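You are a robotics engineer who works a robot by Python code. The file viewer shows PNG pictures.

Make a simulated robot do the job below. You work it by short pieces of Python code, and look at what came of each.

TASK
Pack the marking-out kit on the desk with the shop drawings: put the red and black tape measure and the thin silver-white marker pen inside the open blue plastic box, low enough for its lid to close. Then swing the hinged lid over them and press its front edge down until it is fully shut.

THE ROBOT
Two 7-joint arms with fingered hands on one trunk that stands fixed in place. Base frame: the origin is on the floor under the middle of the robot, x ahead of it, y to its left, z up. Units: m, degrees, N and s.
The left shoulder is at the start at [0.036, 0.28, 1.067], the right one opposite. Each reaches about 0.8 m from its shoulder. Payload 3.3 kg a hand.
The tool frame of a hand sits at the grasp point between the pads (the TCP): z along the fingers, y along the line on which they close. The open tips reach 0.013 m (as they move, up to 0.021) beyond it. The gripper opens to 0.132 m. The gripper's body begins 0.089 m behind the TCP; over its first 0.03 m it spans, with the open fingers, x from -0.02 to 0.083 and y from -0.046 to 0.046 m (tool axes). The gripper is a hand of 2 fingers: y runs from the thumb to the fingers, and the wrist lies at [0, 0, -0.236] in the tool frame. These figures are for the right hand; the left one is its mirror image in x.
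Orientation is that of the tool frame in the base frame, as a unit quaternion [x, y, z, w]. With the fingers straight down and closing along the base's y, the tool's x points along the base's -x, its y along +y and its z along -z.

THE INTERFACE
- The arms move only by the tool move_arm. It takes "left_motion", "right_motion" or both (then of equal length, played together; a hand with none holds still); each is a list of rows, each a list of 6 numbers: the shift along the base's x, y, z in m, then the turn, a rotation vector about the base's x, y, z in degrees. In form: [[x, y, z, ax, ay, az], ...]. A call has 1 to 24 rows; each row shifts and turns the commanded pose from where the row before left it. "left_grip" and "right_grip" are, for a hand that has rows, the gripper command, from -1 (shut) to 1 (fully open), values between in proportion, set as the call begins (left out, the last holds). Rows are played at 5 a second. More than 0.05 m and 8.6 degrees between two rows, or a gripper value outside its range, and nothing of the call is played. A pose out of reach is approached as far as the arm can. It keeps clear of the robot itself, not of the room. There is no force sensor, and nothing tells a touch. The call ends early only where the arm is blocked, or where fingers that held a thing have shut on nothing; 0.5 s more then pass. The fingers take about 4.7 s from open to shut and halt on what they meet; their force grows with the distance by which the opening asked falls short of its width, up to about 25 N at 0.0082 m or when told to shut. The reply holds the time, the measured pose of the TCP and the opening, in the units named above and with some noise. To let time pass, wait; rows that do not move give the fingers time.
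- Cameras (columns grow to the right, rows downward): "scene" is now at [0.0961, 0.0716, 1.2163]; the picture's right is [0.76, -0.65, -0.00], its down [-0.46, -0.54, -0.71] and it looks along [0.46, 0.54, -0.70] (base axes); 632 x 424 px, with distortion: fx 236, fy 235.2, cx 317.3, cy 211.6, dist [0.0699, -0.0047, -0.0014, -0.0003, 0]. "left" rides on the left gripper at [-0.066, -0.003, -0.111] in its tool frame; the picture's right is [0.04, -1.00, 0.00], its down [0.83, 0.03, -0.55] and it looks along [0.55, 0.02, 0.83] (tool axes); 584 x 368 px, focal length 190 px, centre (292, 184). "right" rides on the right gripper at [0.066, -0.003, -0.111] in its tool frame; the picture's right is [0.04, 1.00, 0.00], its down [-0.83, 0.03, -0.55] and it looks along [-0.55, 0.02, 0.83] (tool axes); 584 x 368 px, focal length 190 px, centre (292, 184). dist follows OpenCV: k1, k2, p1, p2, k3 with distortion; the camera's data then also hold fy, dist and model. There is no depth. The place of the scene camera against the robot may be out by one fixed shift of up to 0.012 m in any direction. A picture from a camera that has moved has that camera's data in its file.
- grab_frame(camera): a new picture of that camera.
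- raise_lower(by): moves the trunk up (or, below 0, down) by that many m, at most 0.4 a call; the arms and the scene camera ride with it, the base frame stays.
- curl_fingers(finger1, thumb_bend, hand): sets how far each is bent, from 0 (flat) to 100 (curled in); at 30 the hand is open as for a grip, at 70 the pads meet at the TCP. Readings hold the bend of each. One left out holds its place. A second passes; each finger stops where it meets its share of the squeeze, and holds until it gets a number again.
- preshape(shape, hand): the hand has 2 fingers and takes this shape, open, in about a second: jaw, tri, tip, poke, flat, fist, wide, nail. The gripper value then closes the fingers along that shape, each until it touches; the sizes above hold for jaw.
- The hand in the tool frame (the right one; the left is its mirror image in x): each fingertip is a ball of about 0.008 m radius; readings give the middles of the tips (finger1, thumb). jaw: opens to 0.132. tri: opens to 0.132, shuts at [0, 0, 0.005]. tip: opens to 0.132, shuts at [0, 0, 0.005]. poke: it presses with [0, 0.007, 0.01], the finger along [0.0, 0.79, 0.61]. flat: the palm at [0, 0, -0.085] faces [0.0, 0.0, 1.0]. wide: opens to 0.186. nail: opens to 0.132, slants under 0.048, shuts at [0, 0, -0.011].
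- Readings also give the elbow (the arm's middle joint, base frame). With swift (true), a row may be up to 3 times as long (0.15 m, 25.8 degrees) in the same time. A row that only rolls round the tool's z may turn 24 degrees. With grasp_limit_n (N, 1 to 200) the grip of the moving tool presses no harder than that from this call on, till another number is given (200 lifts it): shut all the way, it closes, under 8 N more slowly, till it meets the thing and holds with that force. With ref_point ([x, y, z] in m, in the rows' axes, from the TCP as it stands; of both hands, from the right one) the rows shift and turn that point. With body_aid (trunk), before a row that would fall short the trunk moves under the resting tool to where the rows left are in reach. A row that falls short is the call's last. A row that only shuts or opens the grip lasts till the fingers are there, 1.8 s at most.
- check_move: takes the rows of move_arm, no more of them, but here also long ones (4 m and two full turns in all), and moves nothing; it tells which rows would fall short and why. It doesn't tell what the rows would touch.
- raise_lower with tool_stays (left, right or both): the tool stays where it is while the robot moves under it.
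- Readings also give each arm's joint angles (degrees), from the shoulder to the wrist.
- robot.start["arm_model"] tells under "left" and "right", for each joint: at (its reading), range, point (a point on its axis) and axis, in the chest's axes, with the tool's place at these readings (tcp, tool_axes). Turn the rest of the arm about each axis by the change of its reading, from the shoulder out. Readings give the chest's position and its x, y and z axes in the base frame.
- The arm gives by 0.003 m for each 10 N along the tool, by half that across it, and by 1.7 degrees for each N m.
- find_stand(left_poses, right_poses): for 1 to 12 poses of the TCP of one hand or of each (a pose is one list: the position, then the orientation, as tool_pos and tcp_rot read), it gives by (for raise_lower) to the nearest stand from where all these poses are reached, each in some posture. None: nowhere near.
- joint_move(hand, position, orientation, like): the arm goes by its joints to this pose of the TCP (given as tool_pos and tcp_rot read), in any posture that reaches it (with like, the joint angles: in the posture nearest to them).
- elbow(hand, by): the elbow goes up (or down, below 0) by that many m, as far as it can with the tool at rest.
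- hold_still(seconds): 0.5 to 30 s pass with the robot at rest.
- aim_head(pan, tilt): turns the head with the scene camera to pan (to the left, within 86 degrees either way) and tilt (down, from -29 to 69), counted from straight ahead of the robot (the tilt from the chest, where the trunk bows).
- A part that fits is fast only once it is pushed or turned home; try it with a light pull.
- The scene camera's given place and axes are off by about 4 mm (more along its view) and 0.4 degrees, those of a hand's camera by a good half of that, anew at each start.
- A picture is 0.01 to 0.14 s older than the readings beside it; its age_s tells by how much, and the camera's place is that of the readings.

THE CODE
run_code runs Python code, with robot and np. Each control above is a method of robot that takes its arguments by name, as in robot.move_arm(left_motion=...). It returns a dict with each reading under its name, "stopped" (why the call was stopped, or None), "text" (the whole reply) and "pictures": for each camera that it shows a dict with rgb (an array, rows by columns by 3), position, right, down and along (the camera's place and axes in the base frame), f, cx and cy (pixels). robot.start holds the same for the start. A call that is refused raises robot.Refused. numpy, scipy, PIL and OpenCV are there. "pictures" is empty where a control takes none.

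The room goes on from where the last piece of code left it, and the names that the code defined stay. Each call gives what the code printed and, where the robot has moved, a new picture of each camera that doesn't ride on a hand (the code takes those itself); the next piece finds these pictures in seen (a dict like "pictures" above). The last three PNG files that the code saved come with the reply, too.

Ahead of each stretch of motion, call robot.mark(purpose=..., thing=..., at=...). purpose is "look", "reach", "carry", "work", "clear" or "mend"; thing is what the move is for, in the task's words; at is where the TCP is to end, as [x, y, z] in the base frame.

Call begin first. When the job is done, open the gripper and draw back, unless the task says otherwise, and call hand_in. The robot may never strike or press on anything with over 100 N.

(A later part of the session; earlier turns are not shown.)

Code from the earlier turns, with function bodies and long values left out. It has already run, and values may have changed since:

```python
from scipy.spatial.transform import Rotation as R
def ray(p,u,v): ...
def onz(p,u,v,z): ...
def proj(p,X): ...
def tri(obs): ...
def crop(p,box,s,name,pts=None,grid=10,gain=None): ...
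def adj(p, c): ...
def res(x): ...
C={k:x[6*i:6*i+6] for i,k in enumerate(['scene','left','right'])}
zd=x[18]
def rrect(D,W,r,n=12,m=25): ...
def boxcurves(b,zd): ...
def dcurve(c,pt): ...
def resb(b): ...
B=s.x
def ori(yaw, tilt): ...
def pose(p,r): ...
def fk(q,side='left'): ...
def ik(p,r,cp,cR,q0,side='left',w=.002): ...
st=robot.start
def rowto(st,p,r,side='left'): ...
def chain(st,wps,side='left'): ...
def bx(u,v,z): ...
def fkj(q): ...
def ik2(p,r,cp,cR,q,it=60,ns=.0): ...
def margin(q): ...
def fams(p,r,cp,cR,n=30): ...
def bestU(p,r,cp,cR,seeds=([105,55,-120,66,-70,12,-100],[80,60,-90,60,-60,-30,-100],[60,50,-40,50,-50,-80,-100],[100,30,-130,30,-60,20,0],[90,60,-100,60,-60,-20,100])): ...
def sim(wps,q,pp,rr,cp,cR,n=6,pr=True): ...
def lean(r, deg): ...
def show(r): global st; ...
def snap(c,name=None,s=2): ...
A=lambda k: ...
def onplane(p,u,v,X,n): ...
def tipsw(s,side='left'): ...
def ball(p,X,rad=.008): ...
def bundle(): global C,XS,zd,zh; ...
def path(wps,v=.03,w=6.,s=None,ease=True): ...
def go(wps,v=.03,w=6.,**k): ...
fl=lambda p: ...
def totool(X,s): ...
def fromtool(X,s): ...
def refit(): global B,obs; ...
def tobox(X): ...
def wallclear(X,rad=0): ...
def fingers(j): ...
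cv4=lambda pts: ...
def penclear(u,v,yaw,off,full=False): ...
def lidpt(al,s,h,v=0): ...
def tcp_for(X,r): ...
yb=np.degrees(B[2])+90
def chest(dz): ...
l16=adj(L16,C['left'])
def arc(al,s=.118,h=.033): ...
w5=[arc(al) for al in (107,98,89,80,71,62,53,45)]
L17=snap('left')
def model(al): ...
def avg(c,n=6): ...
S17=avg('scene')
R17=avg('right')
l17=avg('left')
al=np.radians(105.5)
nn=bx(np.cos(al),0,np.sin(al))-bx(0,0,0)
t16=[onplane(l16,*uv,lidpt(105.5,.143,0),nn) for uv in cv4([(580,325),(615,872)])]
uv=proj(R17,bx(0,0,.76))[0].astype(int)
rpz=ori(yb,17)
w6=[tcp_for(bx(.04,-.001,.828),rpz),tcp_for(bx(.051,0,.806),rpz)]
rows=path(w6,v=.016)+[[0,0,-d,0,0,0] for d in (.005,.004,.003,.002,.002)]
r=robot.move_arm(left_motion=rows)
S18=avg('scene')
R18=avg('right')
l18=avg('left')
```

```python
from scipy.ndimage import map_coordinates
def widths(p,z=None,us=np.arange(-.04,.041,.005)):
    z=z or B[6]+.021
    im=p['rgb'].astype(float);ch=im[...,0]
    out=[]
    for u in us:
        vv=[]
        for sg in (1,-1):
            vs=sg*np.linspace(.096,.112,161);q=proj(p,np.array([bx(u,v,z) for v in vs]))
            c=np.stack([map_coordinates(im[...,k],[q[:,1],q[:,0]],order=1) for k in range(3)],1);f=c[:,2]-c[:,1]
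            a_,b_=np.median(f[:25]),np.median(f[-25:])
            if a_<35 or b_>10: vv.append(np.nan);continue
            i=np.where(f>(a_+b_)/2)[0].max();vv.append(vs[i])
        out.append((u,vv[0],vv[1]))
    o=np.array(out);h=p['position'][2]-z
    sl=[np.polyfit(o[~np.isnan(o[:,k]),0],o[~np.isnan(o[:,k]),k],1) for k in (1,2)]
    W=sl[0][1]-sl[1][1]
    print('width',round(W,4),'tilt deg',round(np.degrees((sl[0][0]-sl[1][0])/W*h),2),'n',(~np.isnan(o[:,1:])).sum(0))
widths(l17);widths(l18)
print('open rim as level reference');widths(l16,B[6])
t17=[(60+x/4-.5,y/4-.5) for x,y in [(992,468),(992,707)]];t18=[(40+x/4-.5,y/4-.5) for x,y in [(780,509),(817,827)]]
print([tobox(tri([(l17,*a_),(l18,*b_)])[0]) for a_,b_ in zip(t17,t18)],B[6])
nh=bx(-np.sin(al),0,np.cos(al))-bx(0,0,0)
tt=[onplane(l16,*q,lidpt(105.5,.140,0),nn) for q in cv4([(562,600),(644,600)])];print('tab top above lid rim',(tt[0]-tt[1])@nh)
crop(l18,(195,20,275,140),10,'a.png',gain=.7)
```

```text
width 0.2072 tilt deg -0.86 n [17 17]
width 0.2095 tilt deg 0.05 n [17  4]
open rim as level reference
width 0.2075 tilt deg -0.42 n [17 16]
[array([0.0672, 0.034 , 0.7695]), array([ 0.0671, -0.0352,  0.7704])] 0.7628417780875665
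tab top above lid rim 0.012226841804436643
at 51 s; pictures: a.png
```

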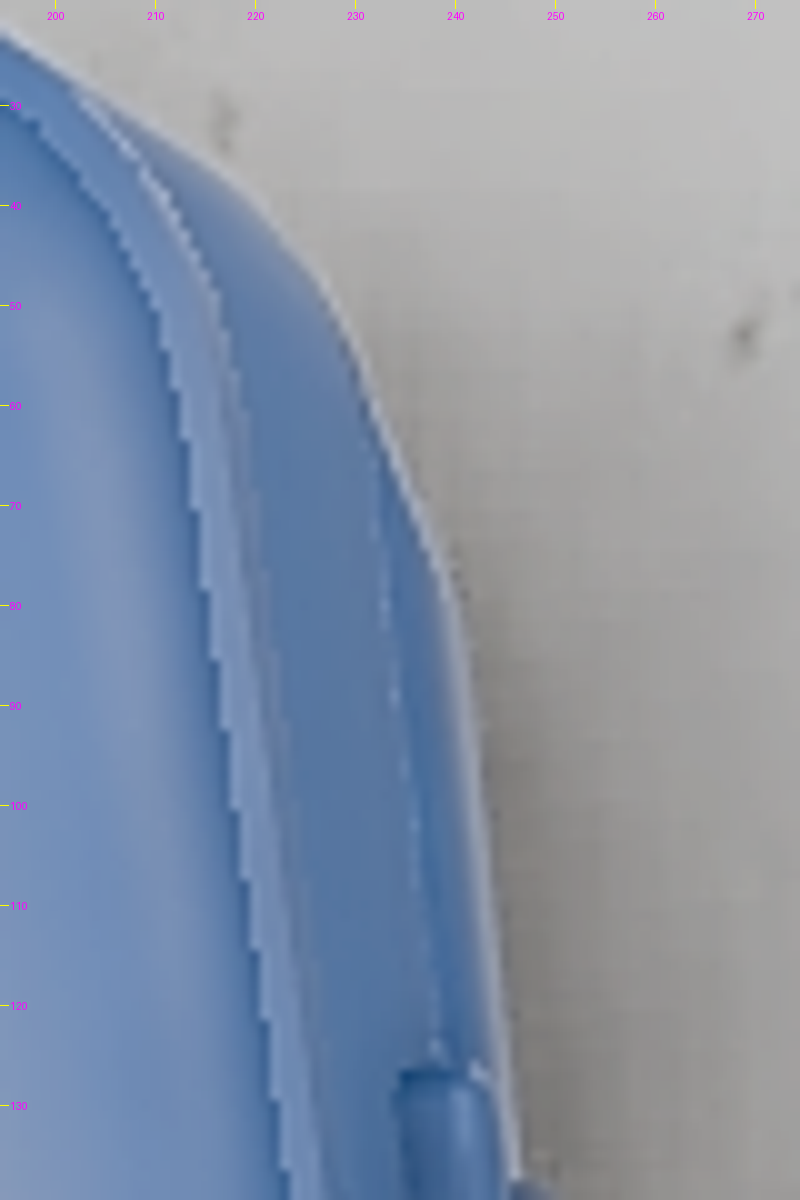

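```python
p0=np.array(st['left_tool_pos']);pe=p0+[.015,-.07,.125]
robot.mark(purpose='clear',thing='hinged lid of the blue plastic box',at=fl(pe-[0,0,.011]))
r=go([(p0+[0,0,.04],rpz),(pe,rpz)],v=.02,left_grip=1)
l19=avg('left');S19=avg('scene');R19=avg('right')
widths(l19)
crop(l19,(90,0,330,230),5,'a.png',grid=20)
crop(l19,(90,0,330,230),5,'b.png',proj(l19,model(0)),grid=20)
crop(R19,(uv[0]-50,uv[1]-45,uv[0]+50,uv[1]+40),11,'c.png')
```

```text
stopped: None t 53.1 pos [0.4848, 0.4743, 0.9204] rot [-0.529, 0.836, 0.063, 0.132] w 0.1312 bend [30.0, 31.0] tips [[0.0002, 0.0739, 0.0068], [-0.0001, -0.0741, 0.0037]] q [88.3, 42.7, -105.6, 66.4, -71.4, -11.7, -90.7] chest [0.0066, 0.0027, 1.2873] [0.9999, 0.0, -0.0113]
err [-0.0031  0.001  -0.01  ] [-1.1158 -1.6455  0.0903]
width 0.2073 tilt deg -0.79 n [17  5]
at 53 s; pictures: scene, a.png, b.png, c.png
```

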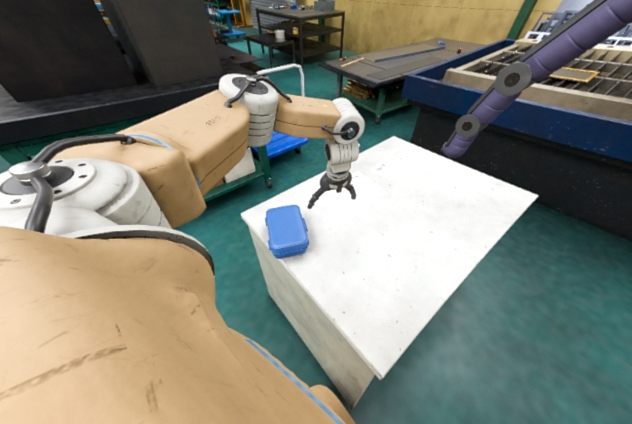

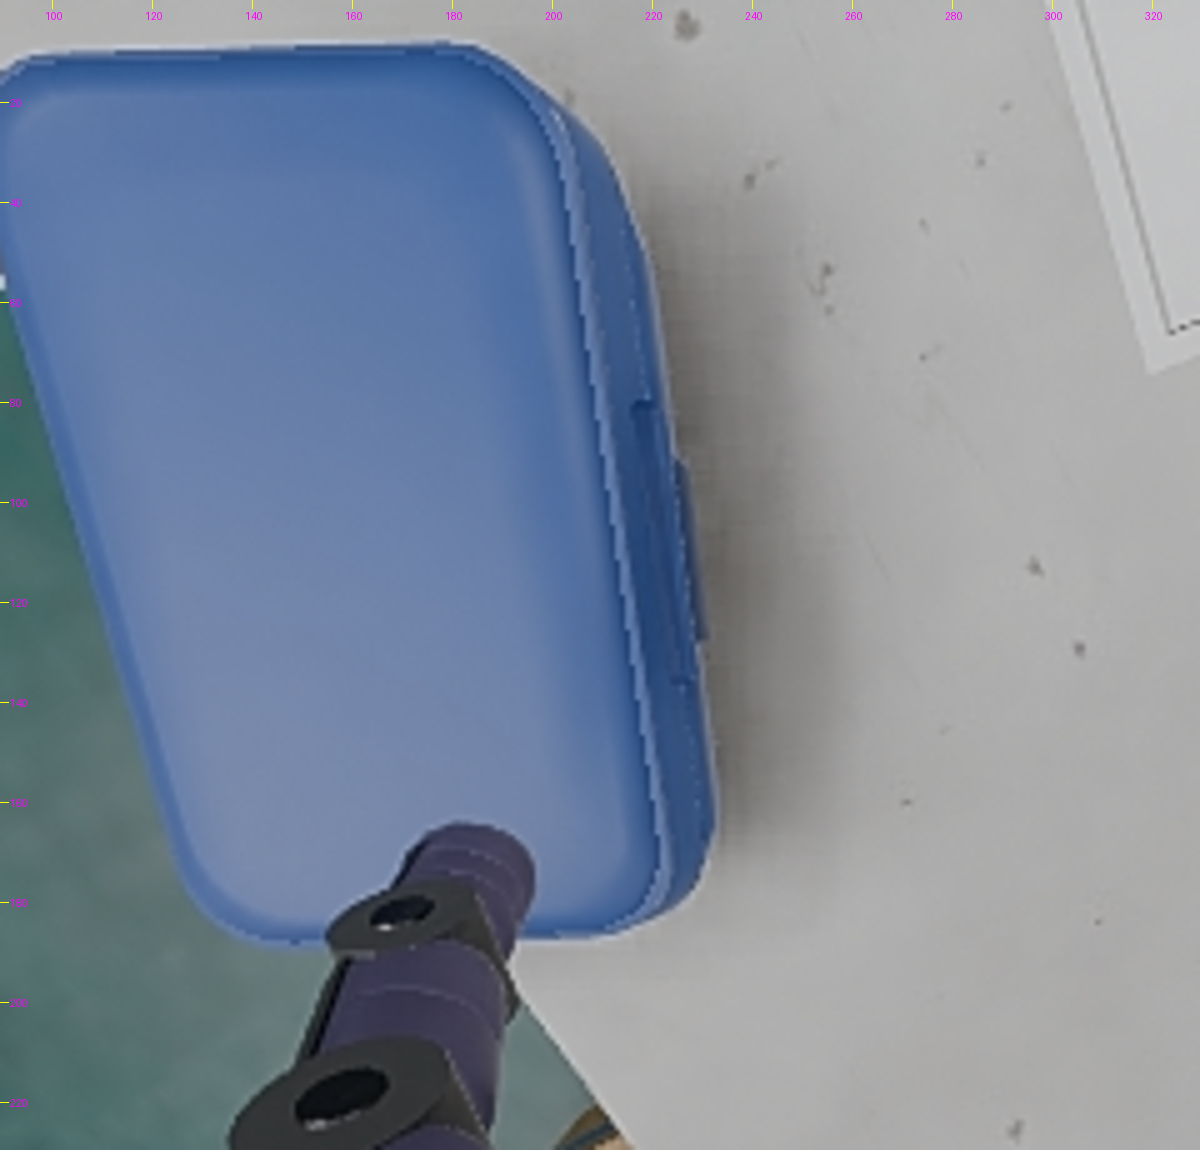

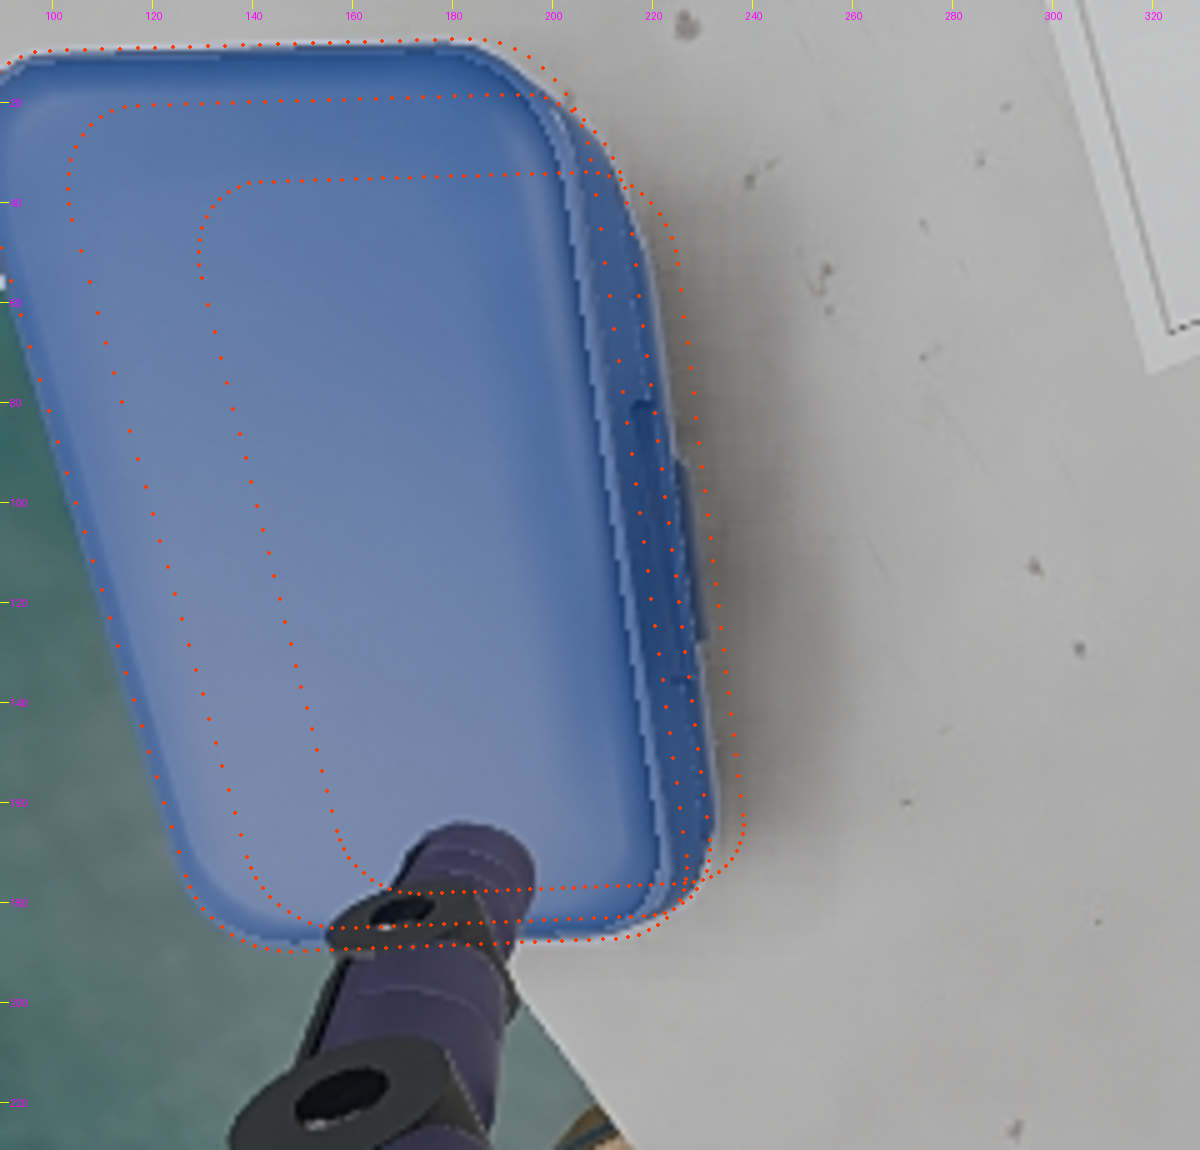

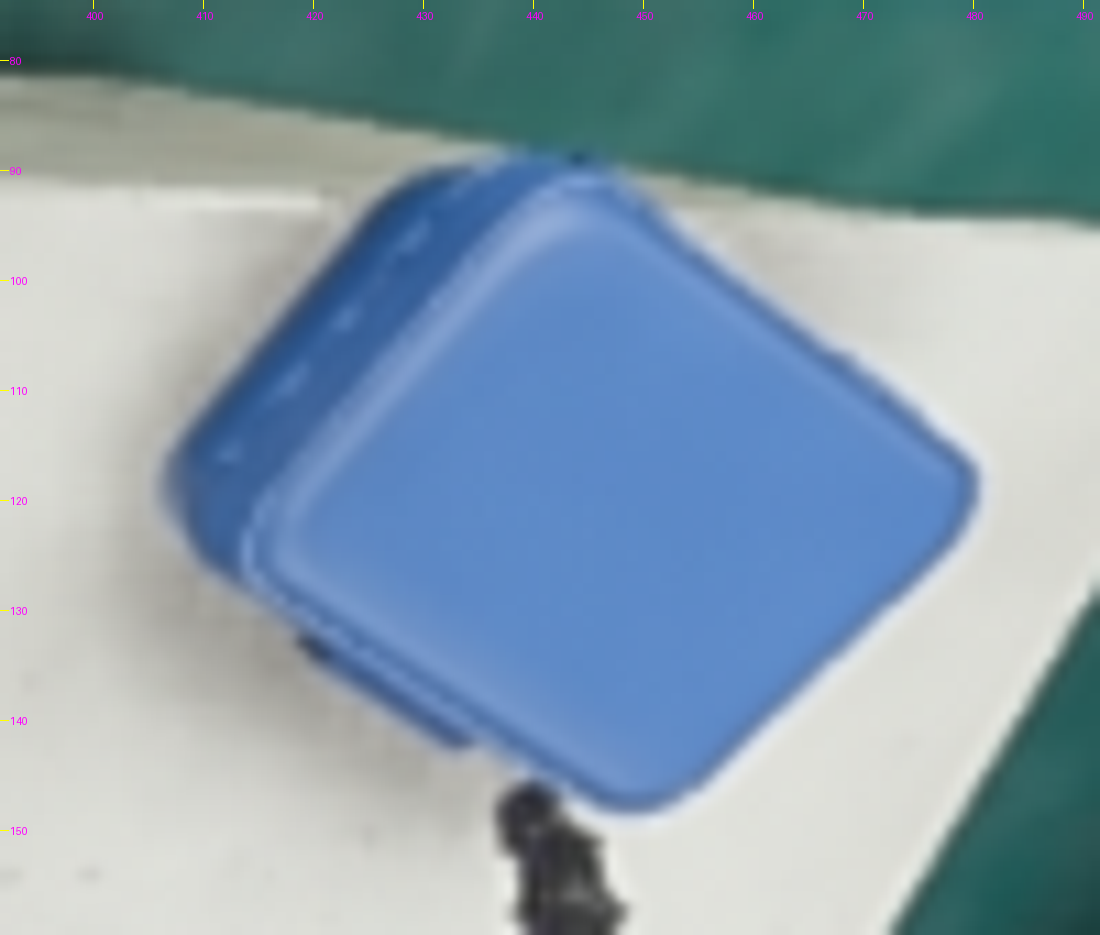

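Request:
hand_in()

```text
Handed in.
```

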